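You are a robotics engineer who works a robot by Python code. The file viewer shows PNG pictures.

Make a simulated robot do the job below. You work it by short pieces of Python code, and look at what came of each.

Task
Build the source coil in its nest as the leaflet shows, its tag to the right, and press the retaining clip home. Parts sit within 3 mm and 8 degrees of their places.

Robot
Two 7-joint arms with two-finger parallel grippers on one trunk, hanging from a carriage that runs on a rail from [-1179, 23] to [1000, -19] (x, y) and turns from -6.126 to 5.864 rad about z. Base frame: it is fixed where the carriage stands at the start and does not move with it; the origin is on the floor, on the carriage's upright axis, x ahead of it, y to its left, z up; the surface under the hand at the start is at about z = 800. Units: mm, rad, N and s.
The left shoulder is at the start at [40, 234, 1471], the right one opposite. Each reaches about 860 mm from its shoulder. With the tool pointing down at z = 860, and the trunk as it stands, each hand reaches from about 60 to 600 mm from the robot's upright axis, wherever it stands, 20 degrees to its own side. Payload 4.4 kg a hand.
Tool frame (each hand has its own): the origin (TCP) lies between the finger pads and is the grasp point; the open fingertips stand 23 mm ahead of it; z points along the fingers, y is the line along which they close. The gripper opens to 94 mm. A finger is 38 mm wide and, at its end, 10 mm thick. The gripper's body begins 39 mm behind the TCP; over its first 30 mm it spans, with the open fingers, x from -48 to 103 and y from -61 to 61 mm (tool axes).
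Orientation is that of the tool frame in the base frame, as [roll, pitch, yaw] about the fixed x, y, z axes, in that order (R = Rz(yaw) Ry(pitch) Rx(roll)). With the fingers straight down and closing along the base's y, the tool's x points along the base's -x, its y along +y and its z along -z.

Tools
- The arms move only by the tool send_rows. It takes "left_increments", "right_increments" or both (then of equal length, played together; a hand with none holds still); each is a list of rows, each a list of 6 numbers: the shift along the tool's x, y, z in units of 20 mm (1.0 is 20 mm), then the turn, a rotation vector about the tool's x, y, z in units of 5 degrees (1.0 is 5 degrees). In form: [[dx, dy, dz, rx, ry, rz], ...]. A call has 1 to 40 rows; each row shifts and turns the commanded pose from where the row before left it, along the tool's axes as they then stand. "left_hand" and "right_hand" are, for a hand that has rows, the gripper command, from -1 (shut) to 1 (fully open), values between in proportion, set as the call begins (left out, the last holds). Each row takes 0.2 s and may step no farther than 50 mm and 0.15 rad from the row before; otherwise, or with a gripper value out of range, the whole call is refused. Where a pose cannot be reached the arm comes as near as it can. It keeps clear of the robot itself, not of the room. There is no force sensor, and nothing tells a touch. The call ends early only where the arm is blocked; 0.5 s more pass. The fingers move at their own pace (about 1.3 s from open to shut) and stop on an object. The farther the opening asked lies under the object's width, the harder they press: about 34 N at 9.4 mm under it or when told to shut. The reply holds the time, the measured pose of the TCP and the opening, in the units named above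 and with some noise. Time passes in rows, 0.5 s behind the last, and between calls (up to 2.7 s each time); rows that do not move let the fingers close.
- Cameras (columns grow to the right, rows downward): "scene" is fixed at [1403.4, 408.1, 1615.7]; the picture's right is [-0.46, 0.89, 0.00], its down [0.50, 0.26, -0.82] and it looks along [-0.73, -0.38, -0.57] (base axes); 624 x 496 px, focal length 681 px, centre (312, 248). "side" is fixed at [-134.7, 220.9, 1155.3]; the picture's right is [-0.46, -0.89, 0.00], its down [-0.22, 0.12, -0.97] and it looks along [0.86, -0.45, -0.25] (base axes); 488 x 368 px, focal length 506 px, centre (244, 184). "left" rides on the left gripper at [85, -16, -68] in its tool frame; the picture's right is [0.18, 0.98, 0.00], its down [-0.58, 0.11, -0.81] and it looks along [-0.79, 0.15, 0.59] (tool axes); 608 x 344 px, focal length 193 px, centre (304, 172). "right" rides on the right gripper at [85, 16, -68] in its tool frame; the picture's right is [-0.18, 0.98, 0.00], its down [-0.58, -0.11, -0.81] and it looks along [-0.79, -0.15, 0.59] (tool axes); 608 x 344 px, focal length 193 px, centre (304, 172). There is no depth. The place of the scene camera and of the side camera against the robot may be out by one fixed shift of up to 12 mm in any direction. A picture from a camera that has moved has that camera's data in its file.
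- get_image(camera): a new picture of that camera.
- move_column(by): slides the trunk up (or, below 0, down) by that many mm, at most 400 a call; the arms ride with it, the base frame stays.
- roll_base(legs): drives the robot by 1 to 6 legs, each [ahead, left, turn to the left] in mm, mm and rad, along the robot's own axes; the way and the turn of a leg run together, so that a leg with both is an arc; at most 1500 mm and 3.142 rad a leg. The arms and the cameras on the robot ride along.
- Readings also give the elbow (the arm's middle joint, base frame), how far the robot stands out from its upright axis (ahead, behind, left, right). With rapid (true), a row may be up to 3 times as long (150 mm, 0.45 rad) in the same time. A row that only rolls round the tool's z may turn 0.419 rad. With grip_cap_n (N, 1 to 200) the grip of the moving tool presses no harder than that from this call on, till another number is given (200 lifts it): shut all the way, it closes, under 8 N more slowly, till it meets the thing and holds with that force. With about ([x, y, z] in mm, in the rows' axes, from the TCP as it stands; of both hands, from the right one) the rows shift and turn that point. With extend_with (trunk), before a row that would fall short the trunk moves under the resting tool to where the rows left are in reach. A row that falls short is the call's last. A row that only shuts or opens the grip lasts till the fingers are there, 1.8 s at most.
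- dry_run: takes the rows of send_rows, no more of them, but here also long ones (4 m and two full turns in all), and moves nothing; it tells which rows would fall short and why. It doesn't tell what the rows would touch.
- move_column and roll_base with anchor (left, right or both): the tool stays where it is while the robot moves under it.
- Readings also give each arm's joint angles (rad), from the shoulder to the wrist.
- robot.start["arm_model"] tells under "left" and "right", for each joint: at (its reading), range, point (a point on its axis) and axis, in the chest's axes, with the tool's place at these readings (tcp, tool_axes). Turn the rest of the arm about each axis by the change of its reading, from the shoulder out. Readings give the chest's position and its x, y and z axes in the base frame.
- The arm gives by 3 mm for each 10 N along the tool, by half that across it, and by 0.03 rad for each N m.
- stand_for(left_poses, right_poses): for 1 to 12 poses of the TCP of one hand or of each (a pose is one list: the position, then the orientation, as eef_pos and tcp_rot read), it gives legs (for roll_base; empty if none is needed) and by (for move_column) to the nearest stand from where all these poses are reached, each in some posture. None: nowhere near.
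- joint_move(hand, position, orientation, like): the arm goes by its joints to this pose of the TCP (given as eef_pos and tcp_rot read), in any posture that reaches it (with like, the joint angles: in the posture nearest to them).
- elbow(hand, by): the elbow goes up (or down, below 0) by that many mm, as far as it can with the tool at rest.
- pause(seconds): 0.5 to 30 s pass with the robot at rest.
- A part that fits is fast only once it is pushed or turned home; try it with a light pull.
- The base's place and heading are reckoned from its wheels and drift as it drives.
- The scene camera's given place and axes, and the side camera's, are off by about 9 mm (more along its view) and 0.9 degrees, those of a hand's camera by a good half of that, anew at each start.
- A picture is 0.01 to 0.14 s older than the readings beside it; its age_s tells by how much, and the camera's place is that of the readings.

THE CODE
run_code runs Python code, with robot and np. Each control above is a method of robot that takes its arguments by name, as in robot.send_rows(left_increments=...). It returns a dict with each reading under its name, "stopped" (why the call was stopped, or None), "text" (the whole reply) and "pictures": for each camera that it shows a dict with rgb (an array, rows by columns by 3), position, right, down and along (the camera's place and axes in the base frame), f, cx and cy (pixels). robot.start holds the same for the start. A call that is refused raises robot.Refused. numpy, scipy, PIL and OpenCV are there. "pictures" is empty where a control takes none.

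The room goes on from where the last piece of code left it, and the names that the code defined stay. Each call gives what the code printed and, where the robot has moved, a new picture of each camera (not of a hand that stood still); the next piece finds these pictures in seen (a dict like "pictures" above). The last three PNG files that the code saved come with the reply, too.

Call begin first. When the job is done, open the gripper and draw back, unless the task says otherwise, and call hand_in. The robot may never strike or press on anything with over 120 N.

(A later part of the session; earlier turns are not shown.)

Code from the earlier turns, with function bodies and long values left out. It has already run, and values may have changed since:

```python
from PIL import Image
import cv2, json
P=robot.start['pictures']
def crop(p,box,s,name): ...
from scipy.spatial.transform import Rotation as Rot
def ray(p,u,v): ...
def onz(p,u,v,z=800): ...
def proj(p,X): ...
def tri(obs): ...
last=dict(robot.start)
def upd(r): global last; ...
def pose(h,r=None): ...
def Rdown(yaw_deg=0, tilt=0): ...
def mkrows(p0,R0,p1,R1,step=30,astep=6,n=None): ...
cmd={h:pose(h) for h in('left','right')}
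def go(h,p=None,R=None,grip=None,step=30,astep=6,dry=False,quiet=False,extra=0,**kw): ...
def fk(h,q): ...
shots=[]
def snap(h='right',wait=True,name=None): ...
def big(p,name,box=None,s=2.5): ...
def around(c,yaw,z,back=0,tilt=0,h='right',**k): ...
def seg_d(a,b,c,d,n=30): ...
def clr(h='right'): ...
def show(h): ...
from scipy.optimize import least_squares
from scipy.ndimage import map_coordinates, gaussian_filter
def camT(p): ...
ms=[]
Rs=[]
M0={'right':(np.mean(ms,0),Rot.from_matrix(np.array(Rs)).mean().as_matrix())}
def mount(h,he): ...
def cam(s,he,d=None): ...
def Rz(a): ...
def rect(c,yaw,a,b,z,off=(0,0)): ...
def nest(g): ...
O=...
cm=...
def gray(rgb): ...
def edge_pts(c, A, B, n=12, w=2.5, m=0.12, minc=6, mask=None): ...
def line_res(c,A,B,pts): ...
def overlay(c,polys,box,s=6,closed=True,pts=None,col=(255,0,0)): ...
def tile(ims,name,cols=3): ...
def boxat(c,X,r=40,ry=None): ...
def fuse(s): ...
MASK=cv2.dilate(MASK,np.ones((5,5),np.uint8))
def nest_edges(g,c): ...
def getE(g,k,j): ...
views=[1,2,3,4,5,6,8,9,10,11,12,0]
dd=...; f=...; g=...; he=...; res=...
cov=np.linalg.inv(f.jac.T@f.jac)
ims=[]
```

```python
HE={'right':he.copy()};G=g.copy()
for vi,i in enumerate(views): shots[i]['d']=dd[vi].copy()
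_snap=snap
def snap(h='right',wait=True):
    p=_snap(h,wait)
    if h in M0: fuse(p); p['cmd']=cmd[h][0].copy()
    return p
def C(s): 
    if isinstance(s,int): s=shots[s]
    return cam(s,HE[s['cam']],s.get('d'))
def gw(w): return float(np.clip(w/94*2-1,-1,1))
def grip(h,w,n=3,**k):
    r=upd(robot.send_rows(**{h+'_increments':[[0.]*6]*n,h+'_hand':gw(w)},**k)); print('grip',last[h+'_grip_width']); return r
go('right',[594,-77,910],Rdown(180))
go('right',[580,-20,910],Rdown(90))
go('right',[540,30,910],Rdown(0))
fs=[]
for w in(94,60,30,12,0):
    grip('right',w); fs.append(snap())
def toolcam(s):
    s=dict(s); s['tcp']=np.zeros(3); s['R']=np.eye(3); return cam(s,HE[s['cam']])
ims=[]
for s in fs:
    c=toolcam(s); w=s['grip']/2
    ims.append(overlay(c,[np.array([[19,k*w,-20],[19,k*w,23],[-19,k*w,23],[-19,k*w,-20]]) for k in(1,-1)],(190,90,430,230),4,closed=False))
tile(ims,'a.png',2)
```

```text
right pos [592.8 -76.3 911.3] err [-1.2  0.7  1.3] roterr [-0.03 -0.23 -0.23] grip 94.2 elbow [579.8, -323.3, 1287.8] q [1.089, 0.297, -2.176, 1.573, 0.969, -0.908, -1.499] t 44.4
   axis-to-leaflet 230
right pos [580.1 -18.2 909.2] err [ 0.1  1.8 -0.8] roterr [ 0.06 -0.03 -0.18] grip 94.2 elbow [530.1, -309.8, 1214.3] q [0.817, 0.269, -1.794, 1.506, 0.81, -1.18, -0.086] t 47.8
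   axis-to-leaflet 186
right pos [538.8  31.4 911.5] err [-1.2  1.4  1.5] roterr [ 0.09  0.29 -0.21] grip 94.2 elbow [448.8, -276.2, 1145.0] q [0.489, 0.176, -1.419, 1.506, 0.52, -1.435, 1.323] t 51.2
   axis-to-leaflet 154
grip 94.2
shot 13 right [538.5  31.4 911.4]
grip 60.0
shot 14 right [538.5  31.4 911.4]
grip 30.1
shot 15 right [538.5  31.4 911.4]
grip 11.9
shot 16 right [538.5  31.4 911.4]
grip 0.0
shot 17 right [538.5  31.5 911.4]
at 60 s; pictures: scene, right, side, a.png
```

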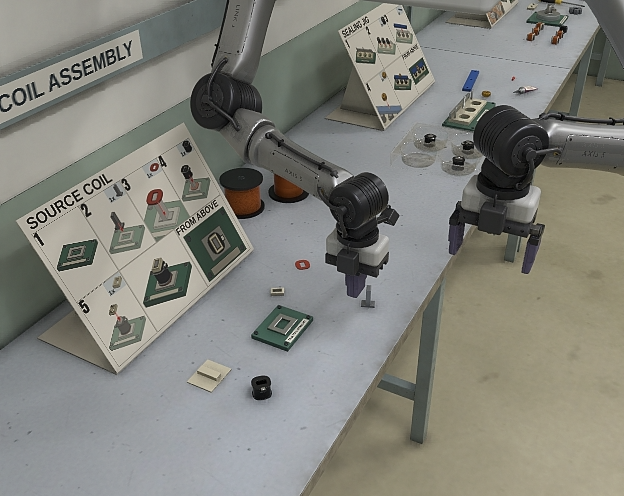

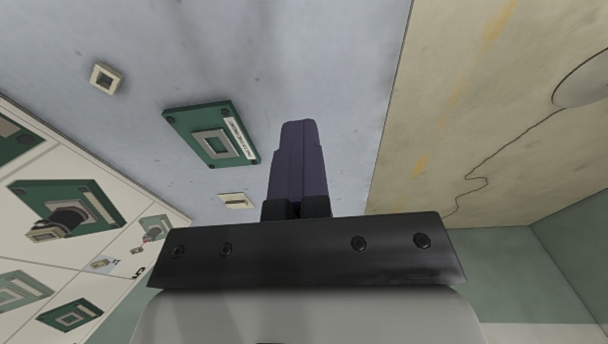

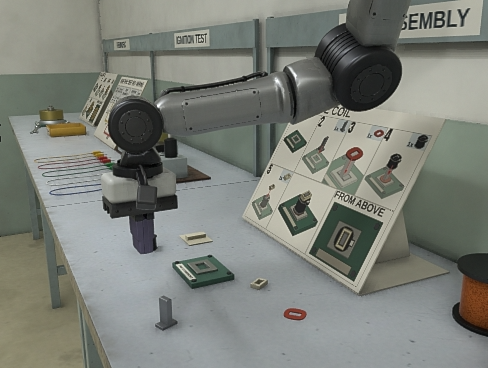

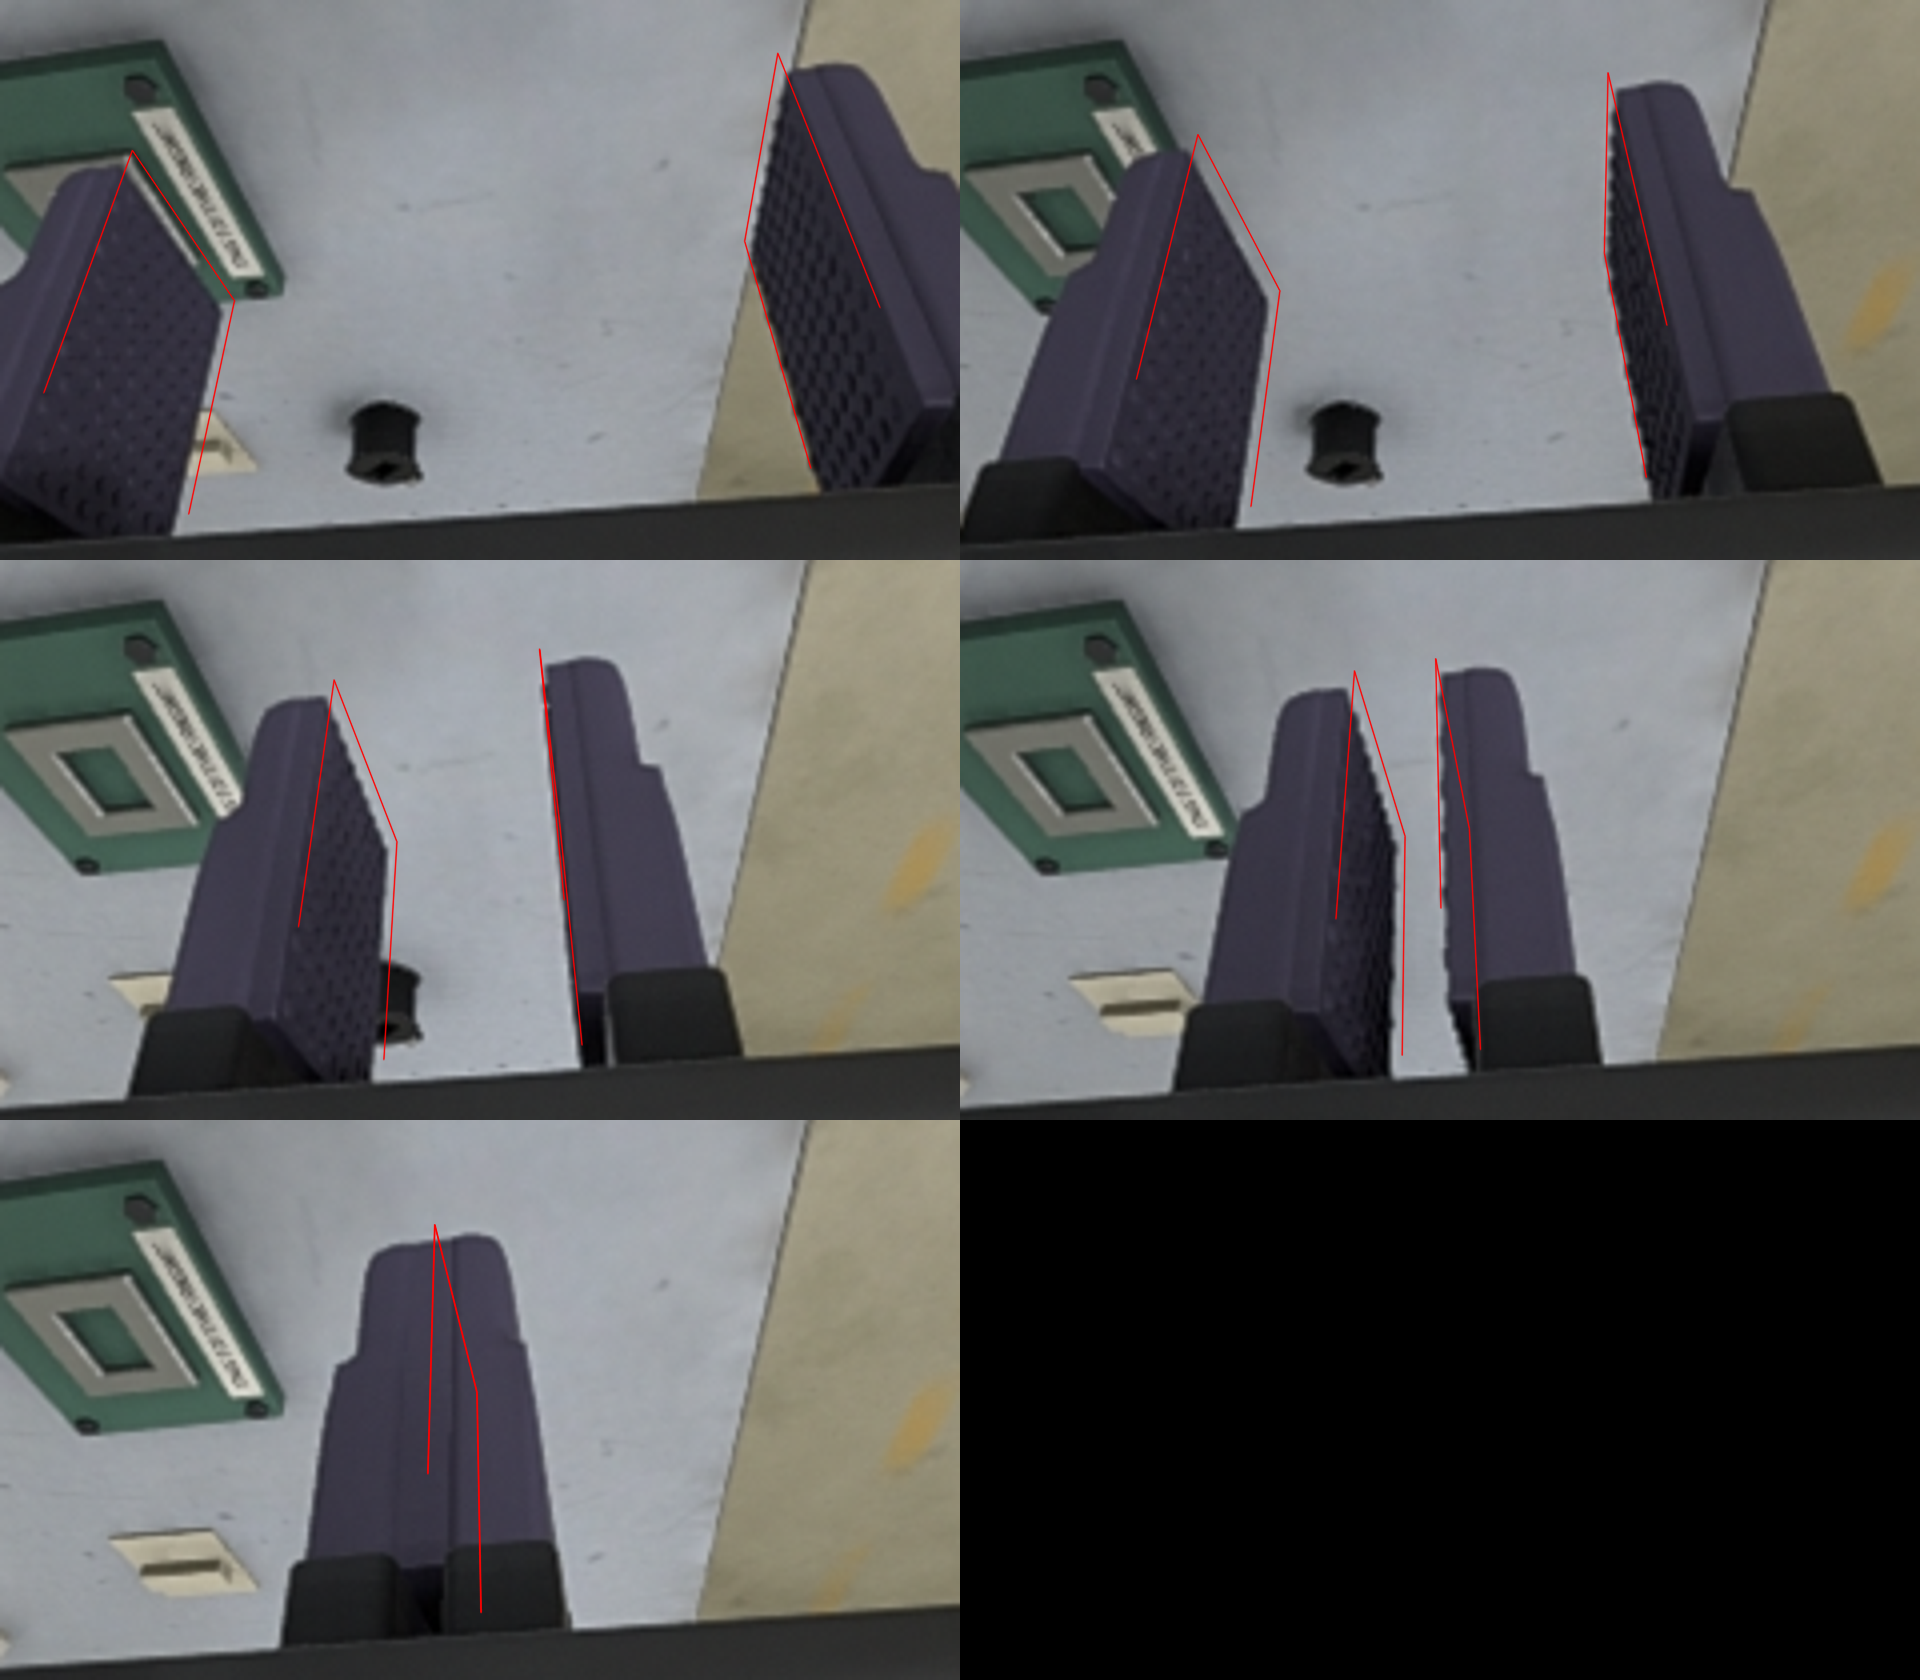

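```python
FO=[(94.2,-1,0,124,165),(94.2,-1,1,222,312),(94.2,1,0,790,70),(94.2,1,1,753,252),(60,-1,0,227,151),(60,-1,1,307,301),(60,1,0,657,89),(60,1,1,648,265),(30.1,-1,0,324,137),(30.1,-1,1,387,292),(30.1,1,0,545,106),(11.9,-1,0,386,129),(11.9,-1,1,436,285),(11.9,1,0,481,115)]
c=toolcam(shots[13])
def res(v):
    return np.concatenate([proj(c,[v[far],v[3]+k*(w/2+v[4]),v[2]])-(np.array([u,vv])/4+[190,90]) for w,k,far,u,vv in FO])
f=least_squares(res,[19,-19,23,0,0]);print(f.x,f.fun)
grip('right',94)
CORE=np.array([467,25.])
around(CORE,0,900,0); p=snap(); big(p,'a.png',(150,0,450,230),5)
around(CORE,-45,900,0); snap()
around(CORE,-90,900,0); p=snap(); big(p,'b.png',(150,0,450,230),5)
```

```text
[ 18.58 -18.01  19.9   -0.35   0.96] [-0.82  0.67  0.26 -0.16 -0.53 -0.14  0.02 -0.37  0.05  0.25  0.65  0.11 -0.26 -0.03  0.64 -0.68  0.07  0.17  0.22  0.11  0.18 -0.23 -0.19 -0.07
  0.18  0.46 -0.04 -0.09]
grip 94.2
right pos [467.4  25.2 898.1] err [ 0.4  0.2 -1.9] roterr [-0.15  0.29 -0.03] grip 94.2 elbow [408.3, -291.8, 1129.4] q [0.387, 0.216, -1.489, 1.618, 0.41, -1.447, 1.428] t 63.4
   axis-to-leaflet 132
shot 18 right [467.6  25.3 898.2]
right pos [466.6  26.5 899.1] err [-0.4  1.5 -0.9] roterr [-0.02  0.19 -0.01] grip 94.2 elbow [355.9, -279.1, 1110.5] q [0.213, 0.182, -1.264, 1.625, 0.262, -1.518, 2.03] t 66.0
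   axis-to-leaflet 140
shot 19 right [466.6  26.5 899.1]
right pos [465.9  24.9 900.2] err [-1.1 -0.1  0.2] roterr [-0.    0.09  0.24] grip 94.2 elbow [295.8, -251.7, 1096.9] q [0.038, 0.108, -1.031, 1.63, 0.091, -1.56, 2.599] t 68.6
   axis-to-leaflet 181
shot 20 right [465.8  24.9 900.2]
at 69 s; pictures: scene, right, side, a.png, b.png
```

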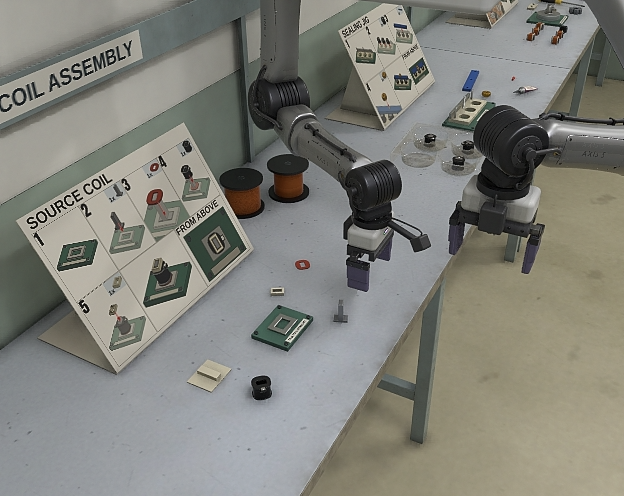

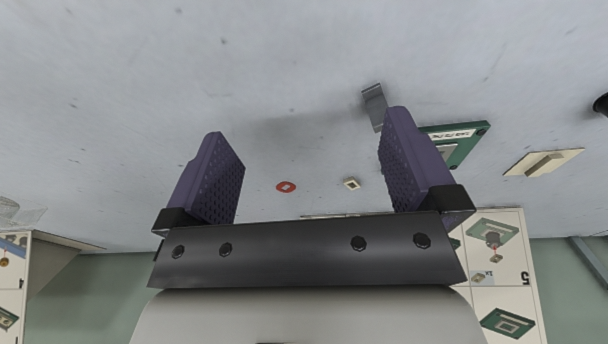

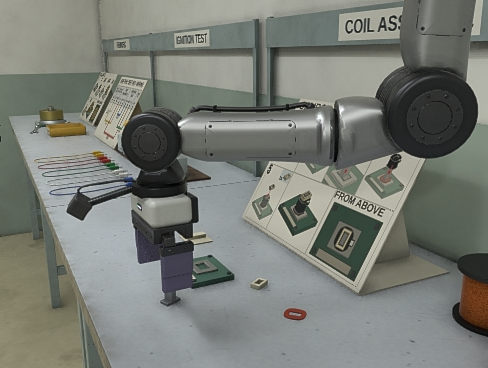

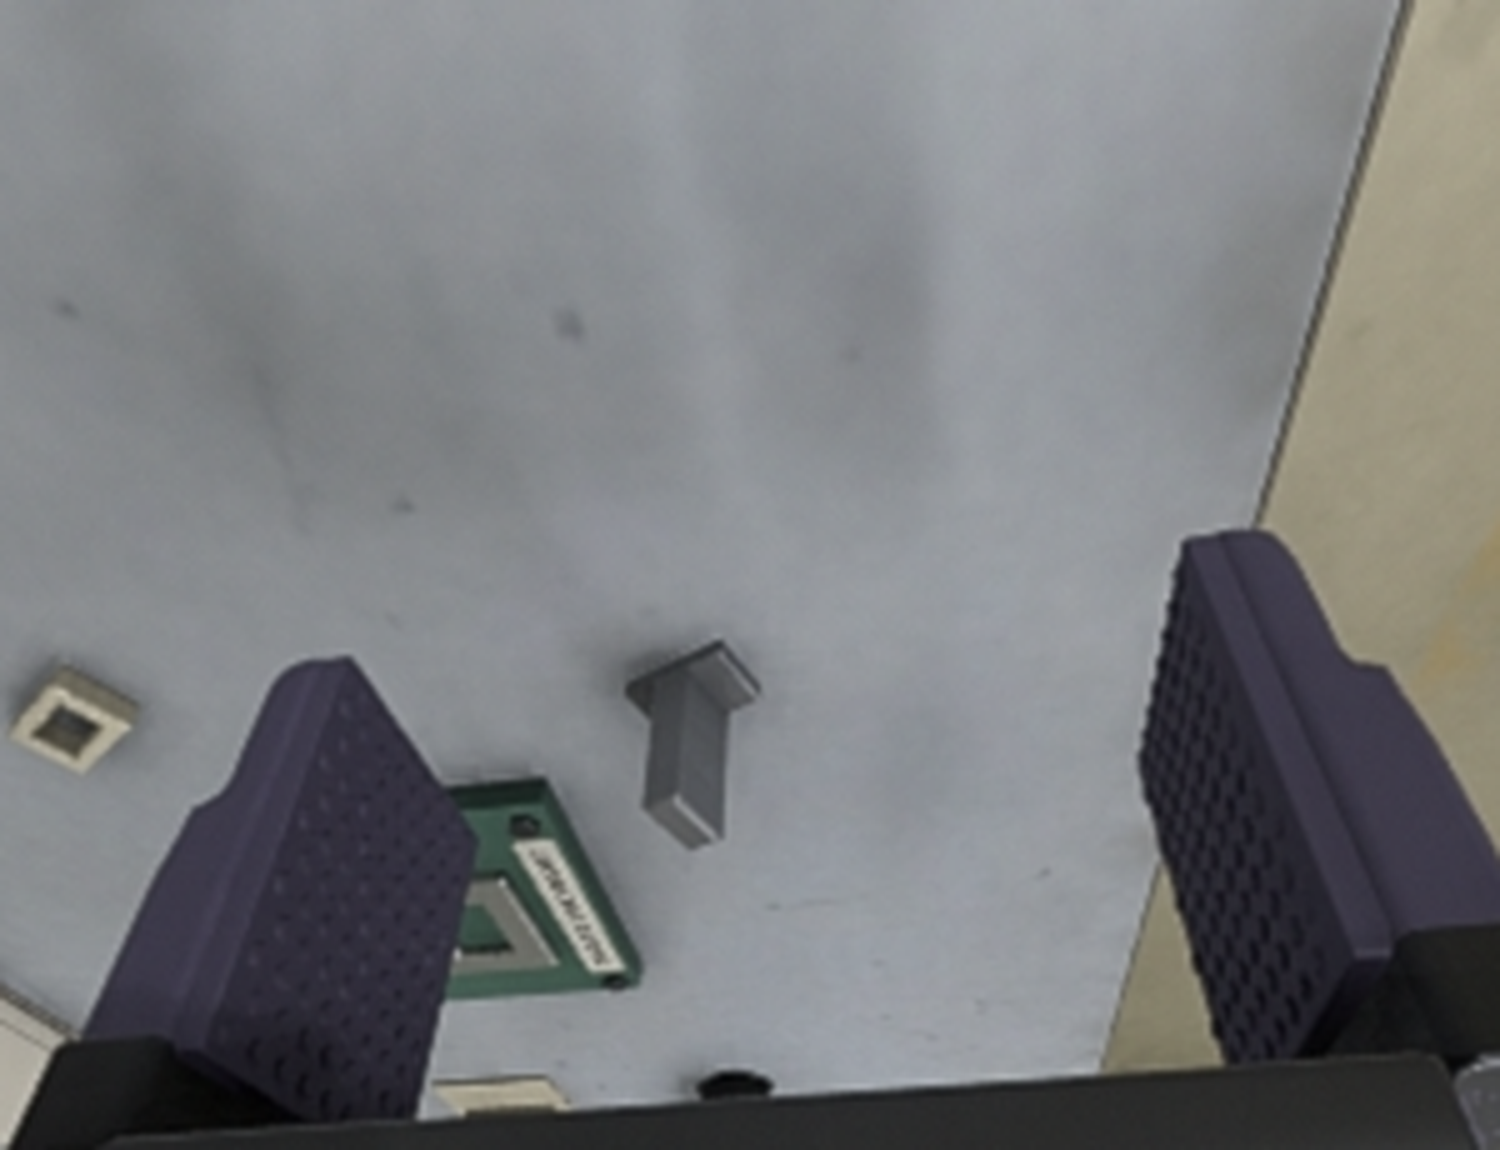

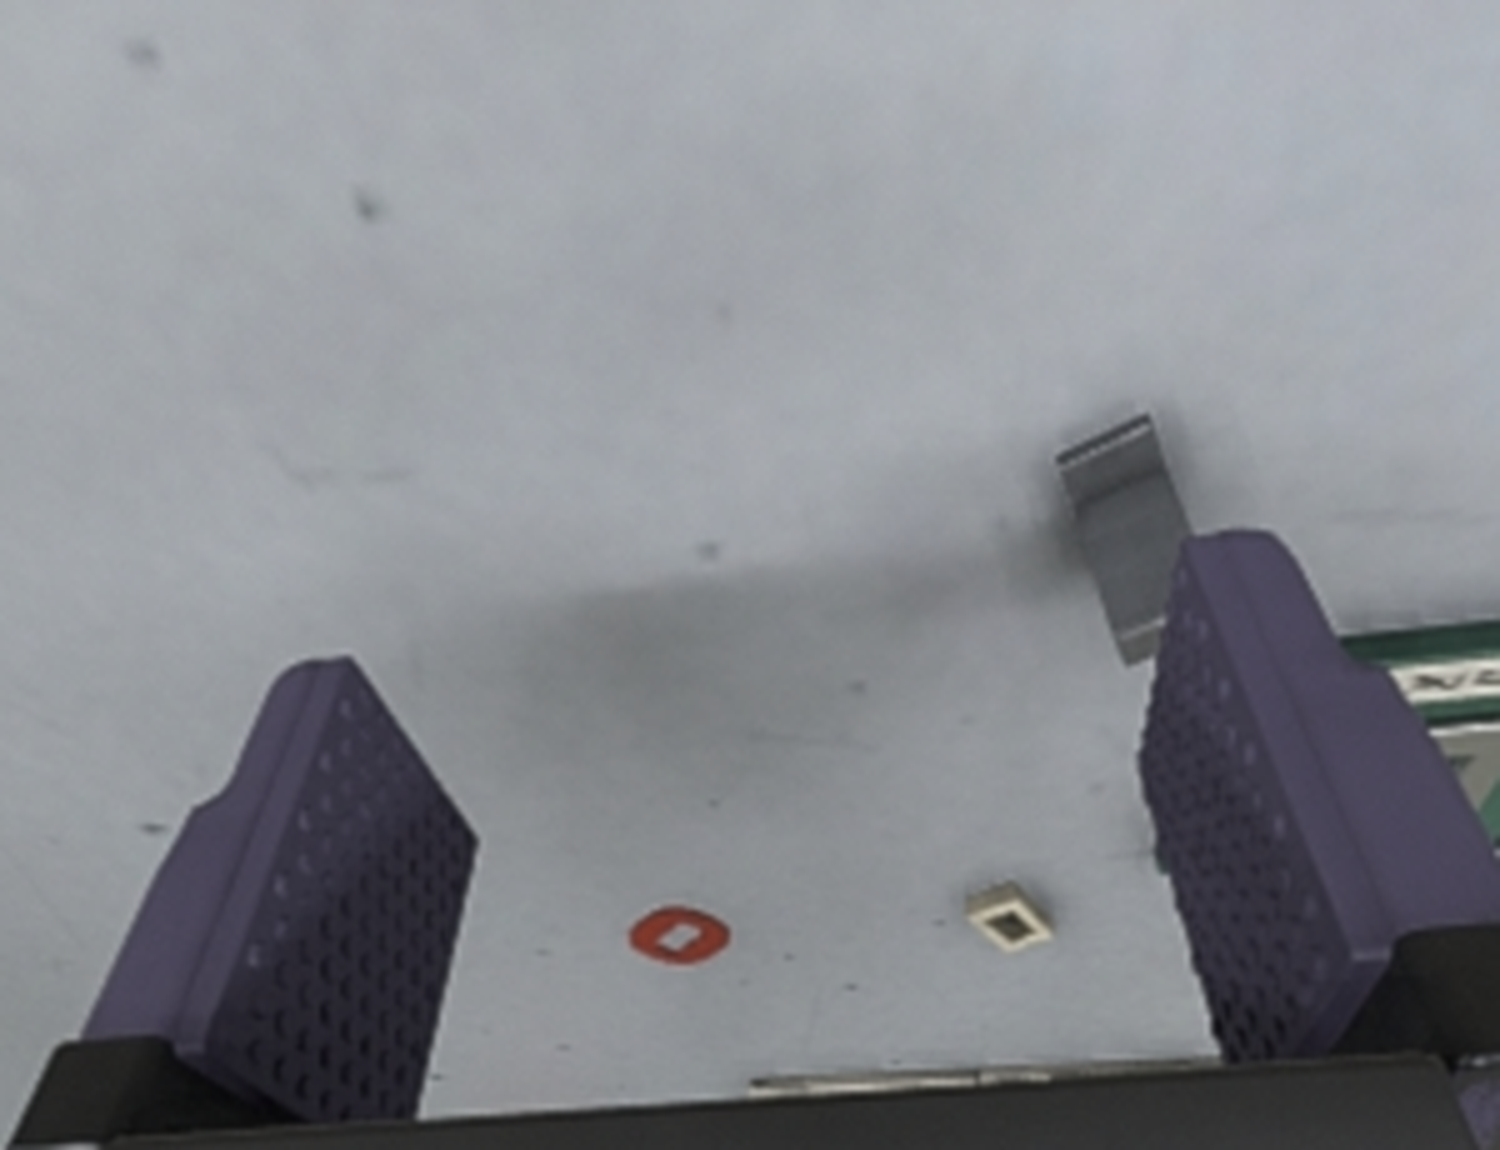

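```python
a=P['scene']['rgb'];b=seen['scene']['rgb']
tile([cv2.resize(a[230:420,170:400],None,fx=4,fy=4,interpolation=cv2.INTER_CUBIC),cv2.resize(b[230:420,170:400],None,fx=4,fy=4,interpolation=cv2.INTER_CUBIC)],'a.png',2)
def BA(views,he,g,dd,ws=(2,1.5)):
    for w in ws:
        obs=[]
        for vi,i in enumerate(views):
            c=cam(shots[i],he,dd[vi])
            for k,j,A,B in nest_edges(g,c):
                pts=edge_pts(c,A,B,n=8,w=w,mask=MASK,minc=15)
                if len(pts): obs.append((vi,k,j,pts))
        s0=dict(shots[13]);s0['tcp']=np.zeros(3);s0['R']=np.eye(3)
        def res(v):
            he,g,fx,dd=v[:6],v[6:21],v[21:23],v[23:].reshape(-1,6)
            cs=[cam(shots[i],he,dd[vi]) for vi,i in enumerate(views)]
            n=nest(g); n['inner']=rect(g[:2],g[2],g[13],g[14],g[4])
            r=[line_res(cs[vi],n[k][j],n[k][(j+1)%4],pts)/0.3 for vi,k,j,pts in obs]
            c=cam(s0,he)
            r+=[(proj(c,[fx[0]*(1-2*far),k*(w_/2+fx[1]),23])-(np.array([u,vv])/4+[190,90]))/.5 for w_,k,far,u,vv in FO]
            return np.concatenate(r+[he[:3]/3,he[3:]/.35,(dd[:,:3]/.5).ravel(),(dd[:,3:]/.05).ravel()])
        f=least_squares(res,np.r_[he,g,18.5,1,dd.ravel()],loss='soft_l1',max_nfev=25)
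        he,g,dd=f.x[:6],f.x[6:21],f.x[23:].reshape(-1,6)
        print(he,g,f.x[21:23])
    return he,g,dd
he,g,dd=BA(views,he,g,dd)
HE['right']=he.copy();G=g.copy()
for vi,i in enumerate(views): shots[i]['d']=dd[vi].copy()
def px(u,v,box=(150,0),s=5): return (u/s+box[0],v/s+box[1])
print('spot',tri([(C(18),*px(569,324)),(C(20),*px(709,550))]))
print('spot',tri([(C(18),*px(403,505)),(C(20),*px(857,686))]))
print('core top',onz(C(18),*px(685,820),842), onz(C(20),*px(1160,640),842))
ims=[overlay(C(i),[],boxat(C(i),[522,5,820],40),7) for i in(18,19,20)]
tile(ims,'b.png')
print([boxat(C(i),[522,5,820],40) for i in(18,19,20)])
```

```text
[ 3.21  0.6   4.09 -0.46  0.24 -0.37] [599.32 -86.84  -1.26 809.12 813.28  95.44  74.01  45.13  37.25  68.53  11.28  30.65  -0.6   27.84  18.86] [18.36  1.01]
[ 3.22  0.57  4.07 -0.45  0.25 -0.36] [599.31 -86.83  -1.28 809.09 813.26  95.47  74.    45.14  37.25  68.55  11.29  30.66  -0.61  27.85  18.87] [18.36  1.01]
spot (array([447.95,  -4.71, 799.8 ]), [0.3403415083985528, 0.3403415083985241])
spot (array([473.83, -47.04, 800.33]), [0.09429358646635655, 0.09429358646640813])
core top [526.3   -2.36 842.  ] [526.12  -4.48 842.  ]
[(np.int64(253), np.int64(104), np.int64(333), np.int64(184)), (np.int64(296), np.int64(98), np.int64(376), np.int64(178)), (np.int64(332), np.int64(62), np.int64(412), np.int64(142))]
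at 69 s; pictures: a.png, b.png
```

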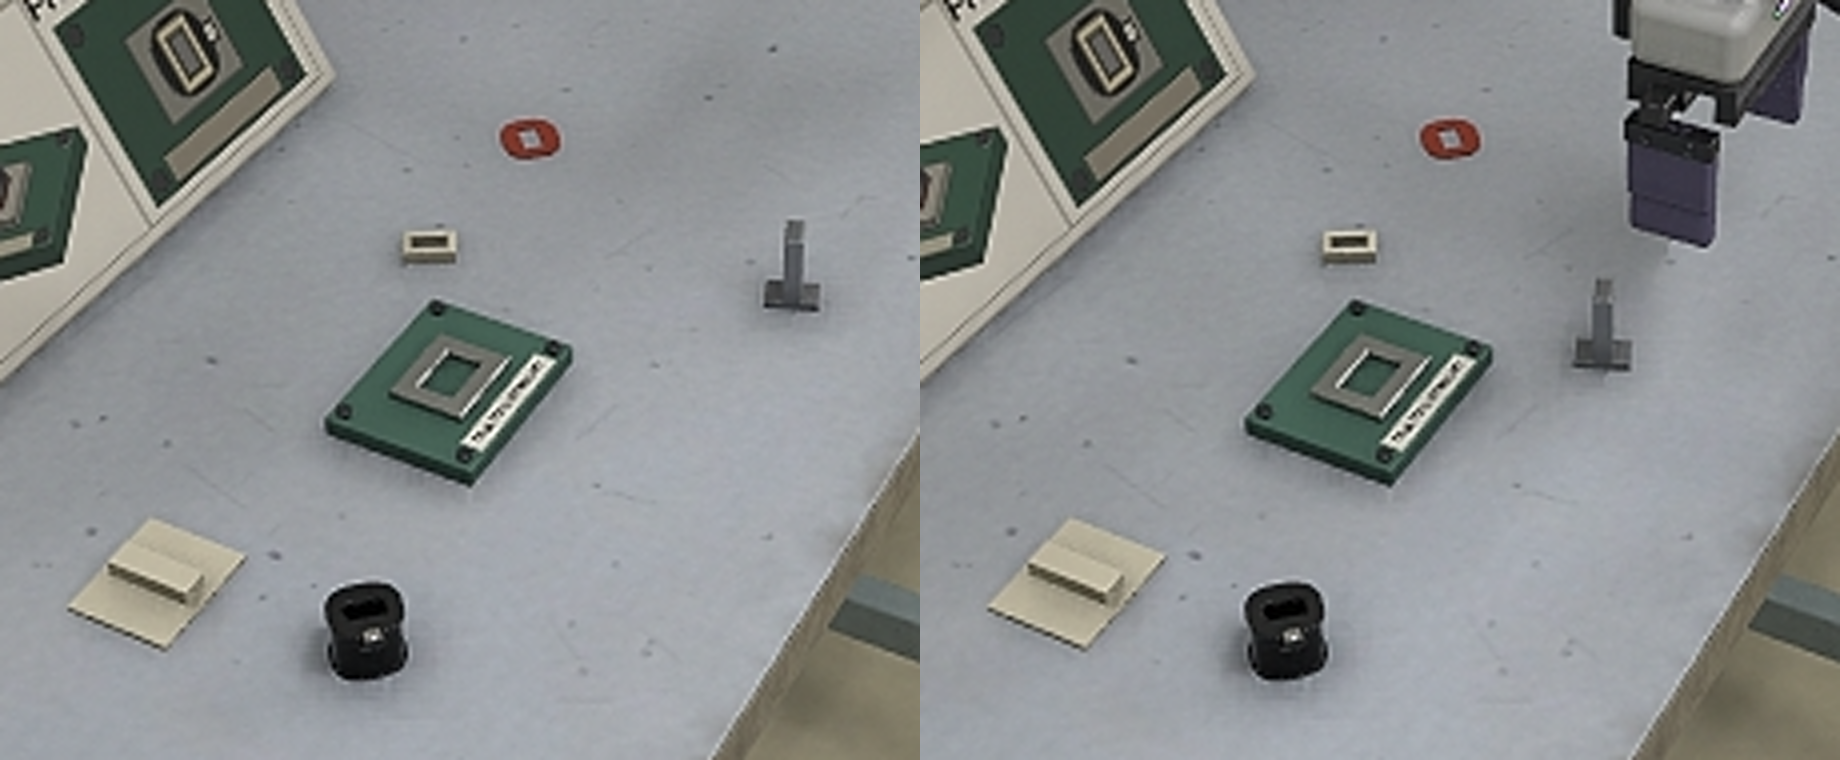

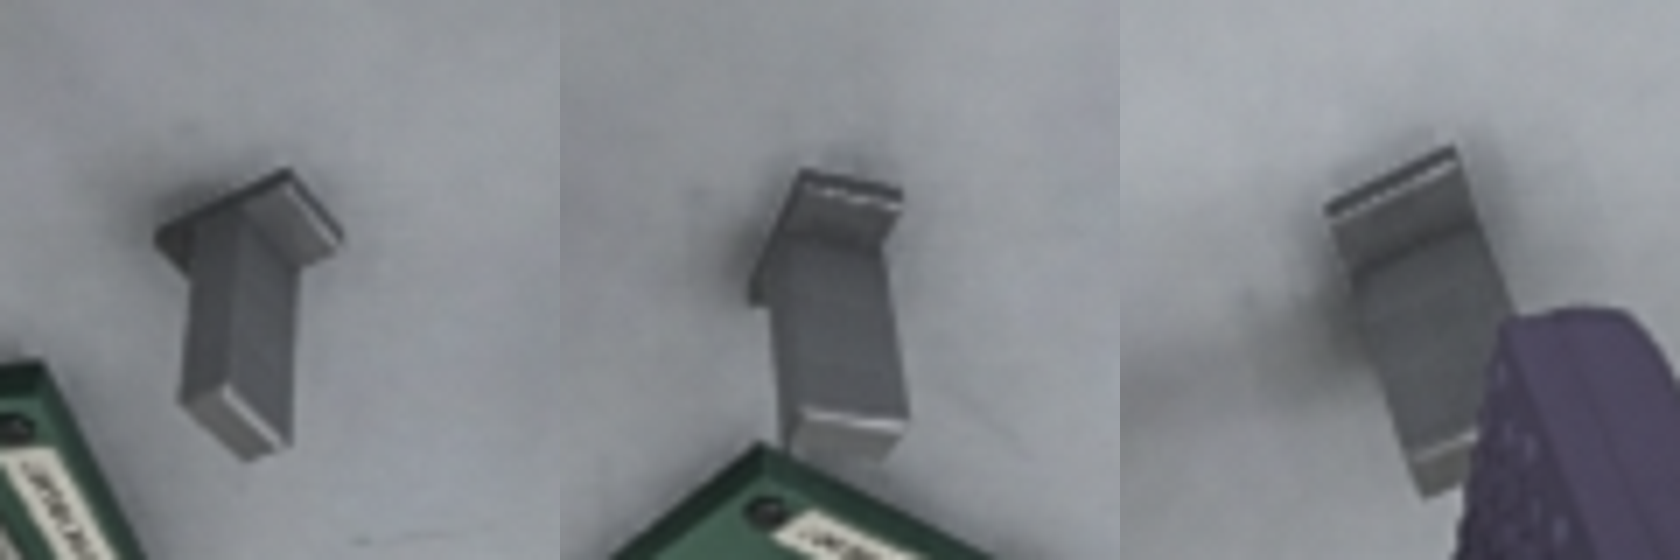

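```python
CORE=np.array([526,-3.])
cs=[]
for yaw in(-62,-17,28,73):
    around(CORE,yaw,888,-8); cs.append(snap())
ims=[overlay(C(s),[],boxat(C(s),[526,-3,822],40,50),6) for s in cs]
tile(ims,'a.png',4)
print([boxat(C(s),[526,-3,822],40,50) for s in cs])
```

```text
right pos [529.5 -10.9 886.7] err [-0.26 -0.84 -1.3 ] roterr [-0.27  0.02 -0.09] grip 94.2 elbow [364.8, -281.7, 1111.6] q [0.229, 0.195, -1.101, 1.534, 0.293, -1.475, 2.14] t 70.6
   axis-to-leaflet 133
shot 21 right [529.2 -11.  886.7]
right pos [534.   -6.3 888.3] err [ 0.35 -0.96  0.3 ] roterr [ 0.02 -0.01  0.18] grip 94.2 elbow [415.3, -298.6, 1134.7] q [0.387, 0.241, -1.321, 1.522, 0.44, -1.405, 1.518] t 73.2
   axis-to-leaflet 127
shot 22 right [534.2  -5.9 888.4]
right pos [531.1   2.3 886.8] err [-1.96  1.54 -1.2 ] roterr [-0.24  0.   -0.18] grip 94.2 elbow [459.0, -299.1, 1157.2] q [0.552, 0.244, -1.559, 1.508, 0.574, -1.319, 0.909] t 75.8
   axis-to-leaflet 144
shot 23 right [531.5   2.4 886.9]
right pos [527.3   5.  887.9] err [-1.04  0.35 -0.1 ] roterr [-0.3  -0.    0.32] grip 94.2 elbow [502.0, -292.2, 1183.5] q [0.696, 0.223, -1.773, 1.511, 0.682, -1.229, 0.271] t 78.4
   axis-to-leaflet 170
shot 24 right [527.3   5.  887.9]
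[(np.int64(262), np.int64(43), np.int64(342), np.int64(143)), (np.int64(262), np.int64(42), np.int64(342), np.int64(142)), (np.int64(260), np.int64(46), np.int64(340), np.int64(146)), (np.int64(261), np.int64(44), np.int64(341), np.int64(144))]
at 79 s; pictures: scene, right, side, a.png
```

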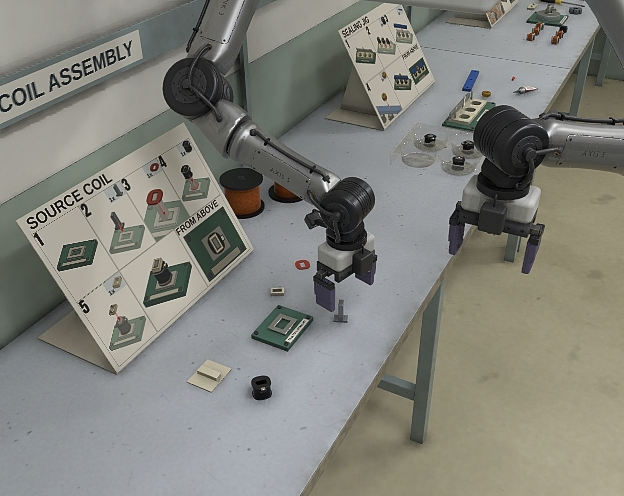

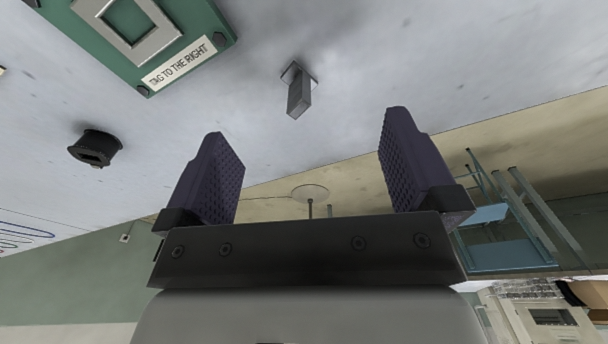

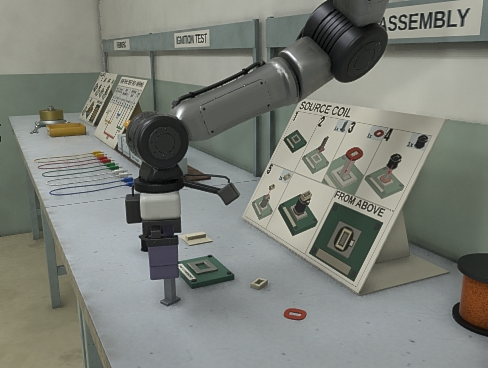

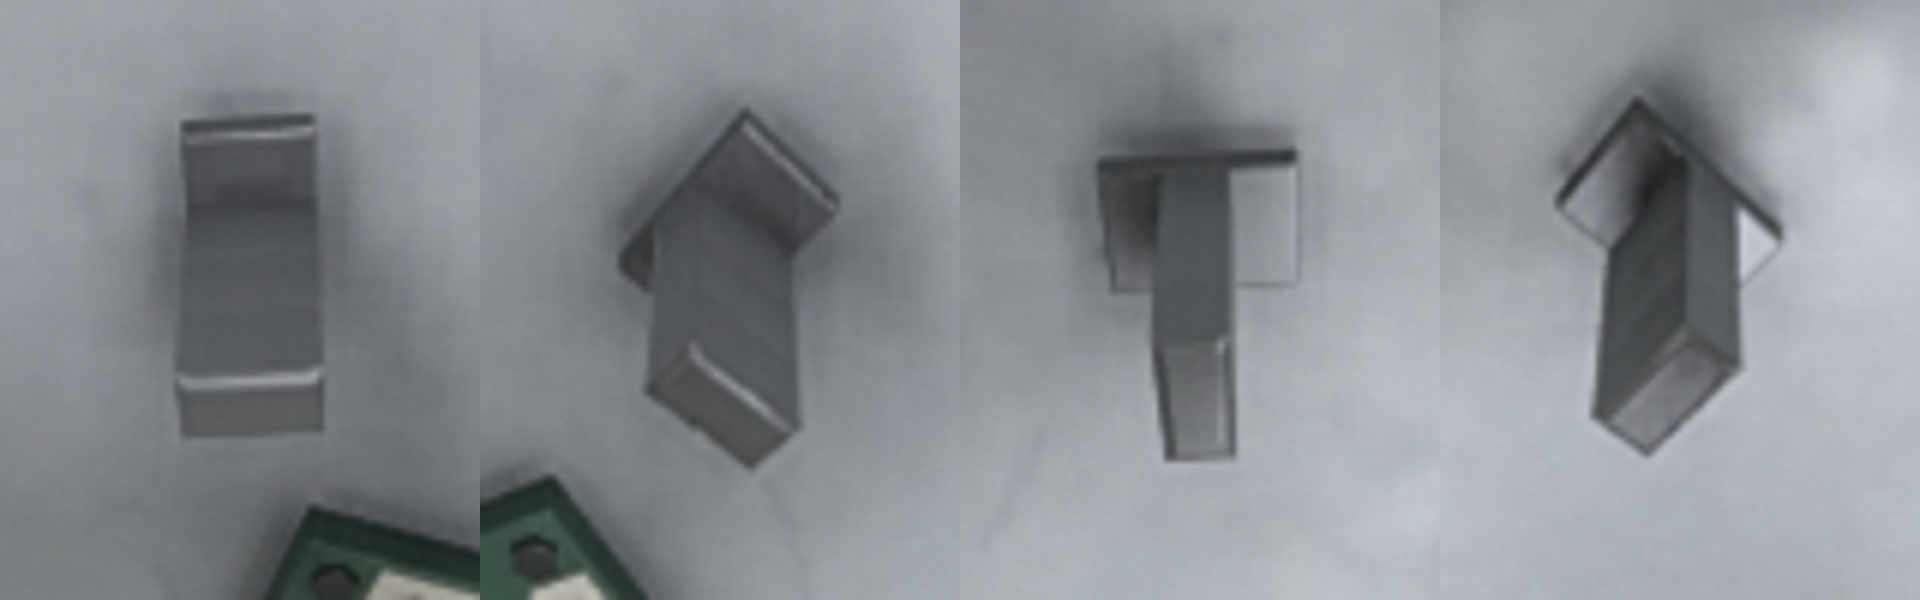

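```python
def prism(poly,z0,z1,pos,R):
    poly=np.asarray(poly,float); n=len(poly)
    V=np.vstack([np.c_[poly,np.full(n,z0)],np.c_[poly,np.full(n,z1)]])
    return V@R.T+pos
def rc(a,b): return np.array([[-a,-b],[-a,b],[a,b],[a,-b]])/2
def hull_edges(c,V):
    q=proj(c,V); idx=cv2.convexHull(q.astype(np.float32),returnPoints=False).ravel()
    return [(idx[i],idx[(i+1)%len(idx)]) for i in range(len(idx))],q[idx].astype(np.float32)
def sil_obs(c,parts,w=2,mask=None,minc=8,marg=1.5):
    H=[hull_edges(c,V) for V in parts];obs=[]
    for k,V in enumerate(parts):
        for i,j in H[k][0]:
            Lp=np.linalg.norm(proj(c,V[i])-proj(c,V[j]))
            if Lp<1.2: continue
            n=int(max(1,Lp/2)); 
            pts=edge_pts(c,V[i],V[j],n=n,w=w,mask=mask,minc=minc,m=min(.5,1.5/Lp) if n>1 else .5)
            keep=[q for q in pts if all(cv2.pointPolygonTest(H[m][1],(float(q[0]),float(q[1])),True)<-marg for m in range(len(parts)) if m!=k)]
            if keep: obs.append((k,i,j,np.array(keep)))
    return obs
def fit_sil(model,v0,ss,sig,ws=(3,2,1.5),free_views=True,masks=None,minc=8,tool=False,verbose=True):
    v=np.array(v0,float);v0=v.copy();sig=np.array(sig,float);nv=len(v);dd=np.zeros((len(ss),3))
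    def cams(dd):
        out=[]
        for s,d in zip(ss,dd):
            c=toolcam(s) if tool else C(s); c['position']=c['position']+d; out.append(c)
        return out
    for w in ws:
        cs=cams(dd); obs=[sil_obs(c,model(v),w,None if masks is None else masks[i],minc) for i,c in enumerate(cs)]
        def res(x):
            parts=model(x[:nv]);d=x[nv:].reshape(-1,3);cs=cams(d)
            r=[line_res(c,parts[k][i],parts[k][j],pts)/.3 for c,ob in zip(cs,obs) for k,i,j,pts in ob]
            return np.concatenate(r+[(x[:nv]-v0)/sig,d.ravel()/(.5 if free_views else .01)])
        f=least_squares(res,np.r_[v,dd.ravel()],loss='soft_l1',max_nfev=30); v=f.x[:nv];dd=f.x[nv:].reshape(-1,3)
    ne=sum(len(o[3]) for ob in obs for o in ob)
    sd=np.sqrt(np.diag(np.linalg.inv(f.jac.T@f.jac)))[:nv]
    if verbose: print('fit',v,'\n sd',sd,'n',ne,'med',np.median(np.abs(f.fun[:ne]))*.3)
    return v,cams(dd),obs
def wire(parts):
    out=[]
    for V in parts:
        n=len(V)//2; out+=[V[:n],V[n:]]
        if n<=8: out+=[V[[i,i+n]] for i in range(n)]
    return out
def showfit(model,v,cs,obs,name,r=40,ry=50,s=6,cols=4):
    parts=model(v);ctr=np.vstack(parts).mean(0)
    tile([overlay(c,wire(parts),boxat(c,ctr,r,ry),s,pts=[q for o in ob for q in o[3]]) for c,ob in zip(cs,obs)],name,min(cols,len(cs)))
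def core_m(v):
    x,y,z,yaw,a,b,h,pa,pb,H=v;pos=np.array([x,y,z]);R=Rz(yaw)
    return [prism(rc(a,b),0,h,pos,R),prism(rc(pa,pb),h,H,pos,R)]
v,cc,ob=fit_sil(core_m,[526,-3,800,28,17,26,4,17,8.5,43],cs,[5,5,.4,10,3,3,1,3,3,4])
showfit(core_m,v,cc,ob,'a.png'); vcore=v
```

```text
fit [527.53  -3.68 799.97  21.1   16.96  25.74   4.09  16.68   8.47  40.26] 
 sd [0.38 0.31 0.36 0.18 0.15 0.13 0.31 0.09 0.08 0.19] n 256 med 0.10378588724149257
at 79 s; pictures: a.png
```

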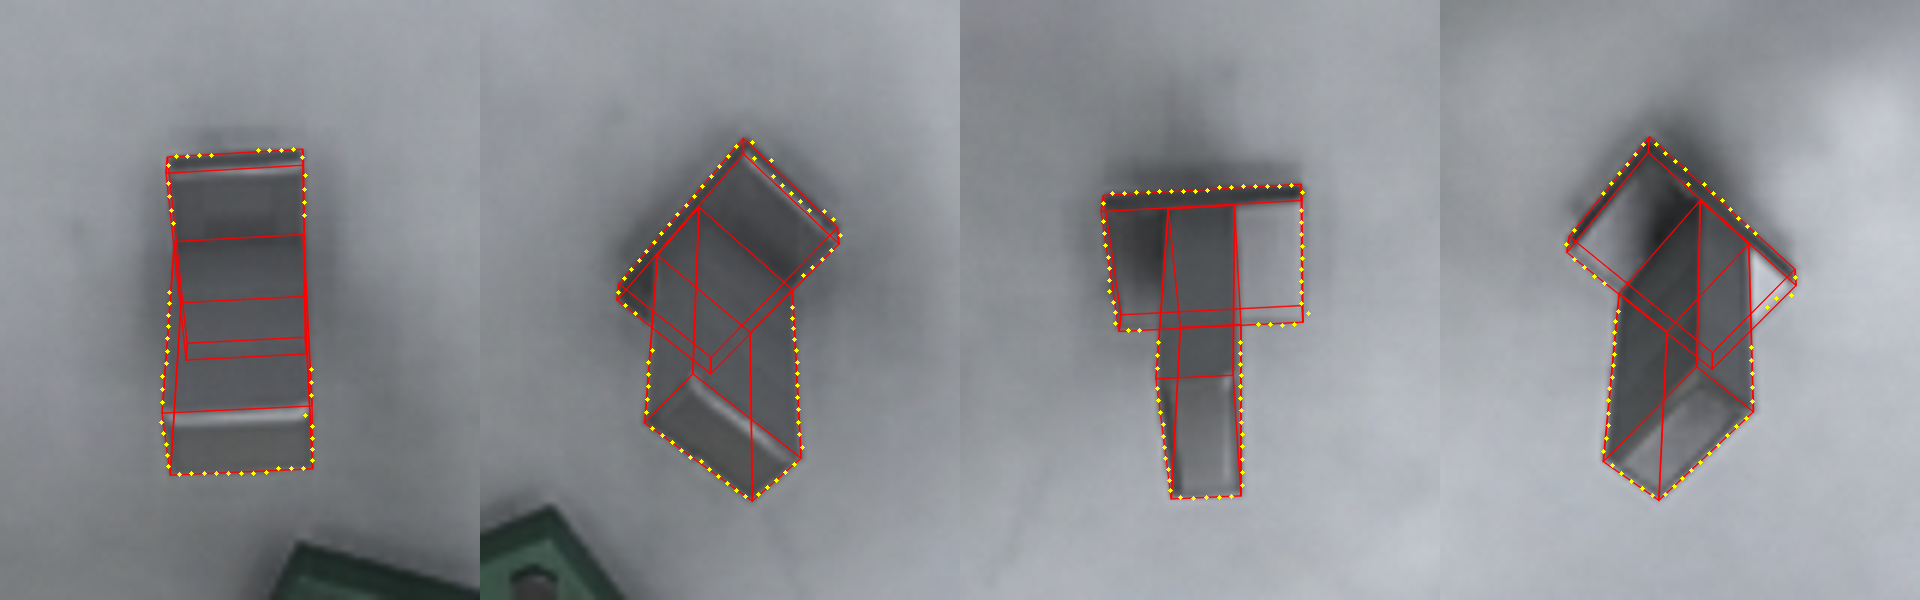

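```python
def truepose(s):
    p,R=s['tcp'],s['R']
    if 'd' in s: p=p+s['d'][:3]; R=Rot.from_rotvec(np.radians(s['d'][3:])).as_matrix()@R
    return p,R
def fingers(w): return [prism(np.array([[-19,k*w/2],[-19,k*(w/2+12)],[19,k*(w/2+12)],[19,k*w/2]]),-30,23,np.zeros(3),np.eye(3)) for k in(1,-1)]
def fmask(s,dil=3):
    c=toolcam(s);m=np.zeros((344,608),np.uint8)
    for V in fingers(s['grip']): cv2.fillPoly(m,[np.round(hull_edges(c,V)[1]-.5).astype(np.int32)],1)
    cv2.fillPoly(m,[(np.array([(360,720),(420,560),(1110,520),(1180,710),(1230,860),(320,860)])/2.5).astype(np.int32)],1)
    return cv2.dilate(m,np.ones((dil,dil),np.uint8))
go('right',[527.5,-3.7,880],Rdown(21.1),grip=gw(40)); s=snap()
sg=np.array([5,5,.01,10,.01,.01,.01,.01,.01,.01])
v,cc,ob=fit_sil(core_m,vcore,[s],sg,free_views=False,masks=[fmask(s)])
if np.linalg.norm(v[:2]-vcore[:2])<2 and sum(len(o[3]) for o in ob[0])>25:
    go('right',[527.5,-3.7,841],step=10); s=snap()
    v,cc,ob=fit_sil(core_m,vcore,[s],sg,free_views=False,masks=[fmask(s)])
    print('core in tool',s['R'].T@(v[:3]-s['tcp']))
showfit(core_m,v,cc,ob,'a.png',70,60,7)
```

```text
right pos [526.3  -2.9 880. ] err [-1.2  0.8  0. ] roterr [ 0.06  0.27 -0.04] grip 40.1 elbow [446.5, -302.6, 1150.7] q [0.51, 0.253, -1.52, 1.504, 0.543, -1.319, 0.997] t 81.1
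   axis-to-leaflet 137
shot 25 right [526.3  -2.5 880. ]
fit [527.77  -2.95 799.97  21.27  16.96  25.75   4.09  16.68   8.48  40.26] 
 sd [0.06 0.05 0.01 0.32 0.01 0.01 0.01 0.01 0.01 0.01] n 73 med 0.18342854052767205
right pos [525.8  -2.7 838.7] err [-1.7  1.  -2.3] roterr [0.06 0.27 0.08] grip 40.1 elbow [443.2, -286.9, 1141.5] q [0.489, 0.208, -1.546, 1.351, 0.536, -1.206, 0.965] t 82.8
   axis-to-leaflet 145
shot 26 right [525.9  -2.9 839. ]
fit [526.7   -3.55 799.97  21.22  16.96  25.74   4.09  16.68   8.47  40.26] 
 sd [0.06 0.03 0.01 0.24 0.01 0.01 0.01 0.01 0.01 0.01] n 91 med 0.15330470540639515
core in tool [-1.3  -1.22 39.26]
at 83 s; pictures: scene, right, side, a.png
```

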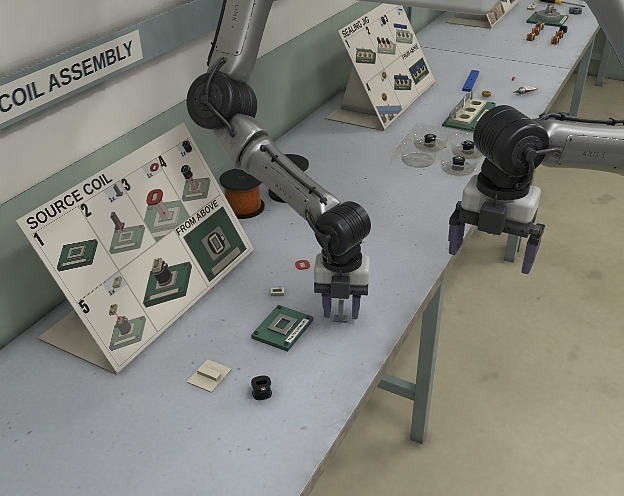

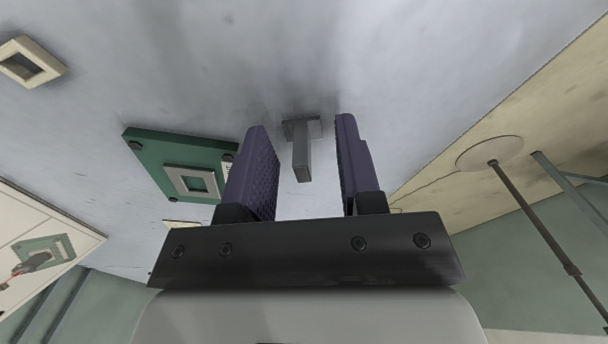

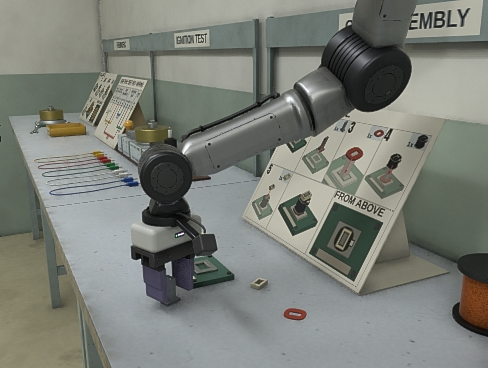

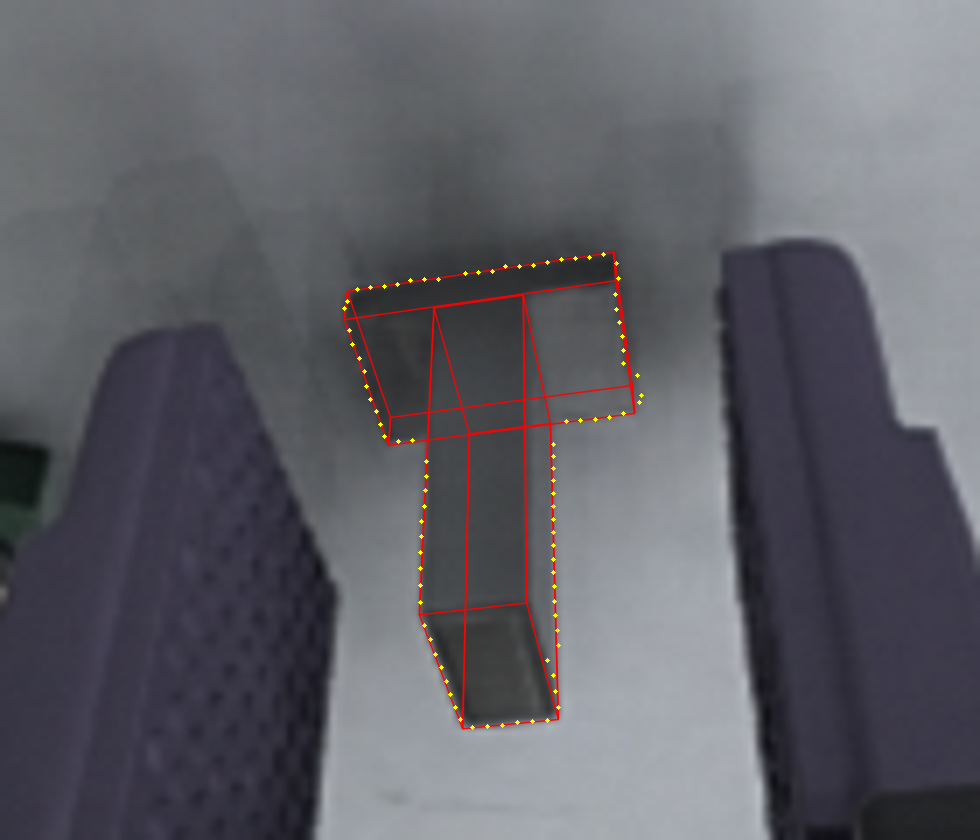

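```python
def rel(h,d,**k):
    p,R=cmd[h]; return go(h,p+R@np.array(d,float),**k)
rel('right',[-8.3,-1.0,-10],step=6); s=snap()
v,cc,ob=fit_sil(core_m,vcore,[s],sg,free_views=False,masks=[fmask(s)])
print('core in tool',s['R'].T@(v[:3]-s['tcp']))
grip('right',0,n=8,grip_cap_n=20); s1=snap()
rel('right',[0,0,-30],step=8); s2=snap()
tile([overlay(toolcam(q),[],(250,70,360,190),6) for q in(s,s1,s2)],'a.png')
```

```text
right pos [534.2  -0.6 850.2] err [-1.4   1.04 -0.8 ] roterr [0.1  0.16 0.08] grip 40.1 elbow [447.6, -285.6, 1148.8] q [0.504, 0.211, -1.536, 1.367, 0.55, -1.229, 0.958] t 84.4
   axis-to-leaflet 146
shot 27 right [533.8  -0.6 849.8]
fit [527.63  -2.68 799.97  21.63  16.96  25.75   4.09  16.68   8.48  40.27] 
 sd [0.06 0.04 0.01 0.27 0.01 0.01 0.01 0.01 0.01 0.01] n 86 med 0.20301061436344184
core in tool [ 5.84  0.3  49.68]
grip 7.7
shot 28 right [533.8  -0.6 849.8]
right pos [535.    1.2 880.2] err [-0.6   2.84 -0.8 ] roterr [0.1  0.16 0.08] grip 7.7 elbow [451.8, -297.4, 1151.0] q [0.522, 0.241, -1.518, 1.482, 0.559, -1.312, 0.984] t 89.9
   axis-to-leaflet 141
shot 29 right [534.9   1.2 879.8]
at 91 s; pictures: scene, right, side, a.png
```

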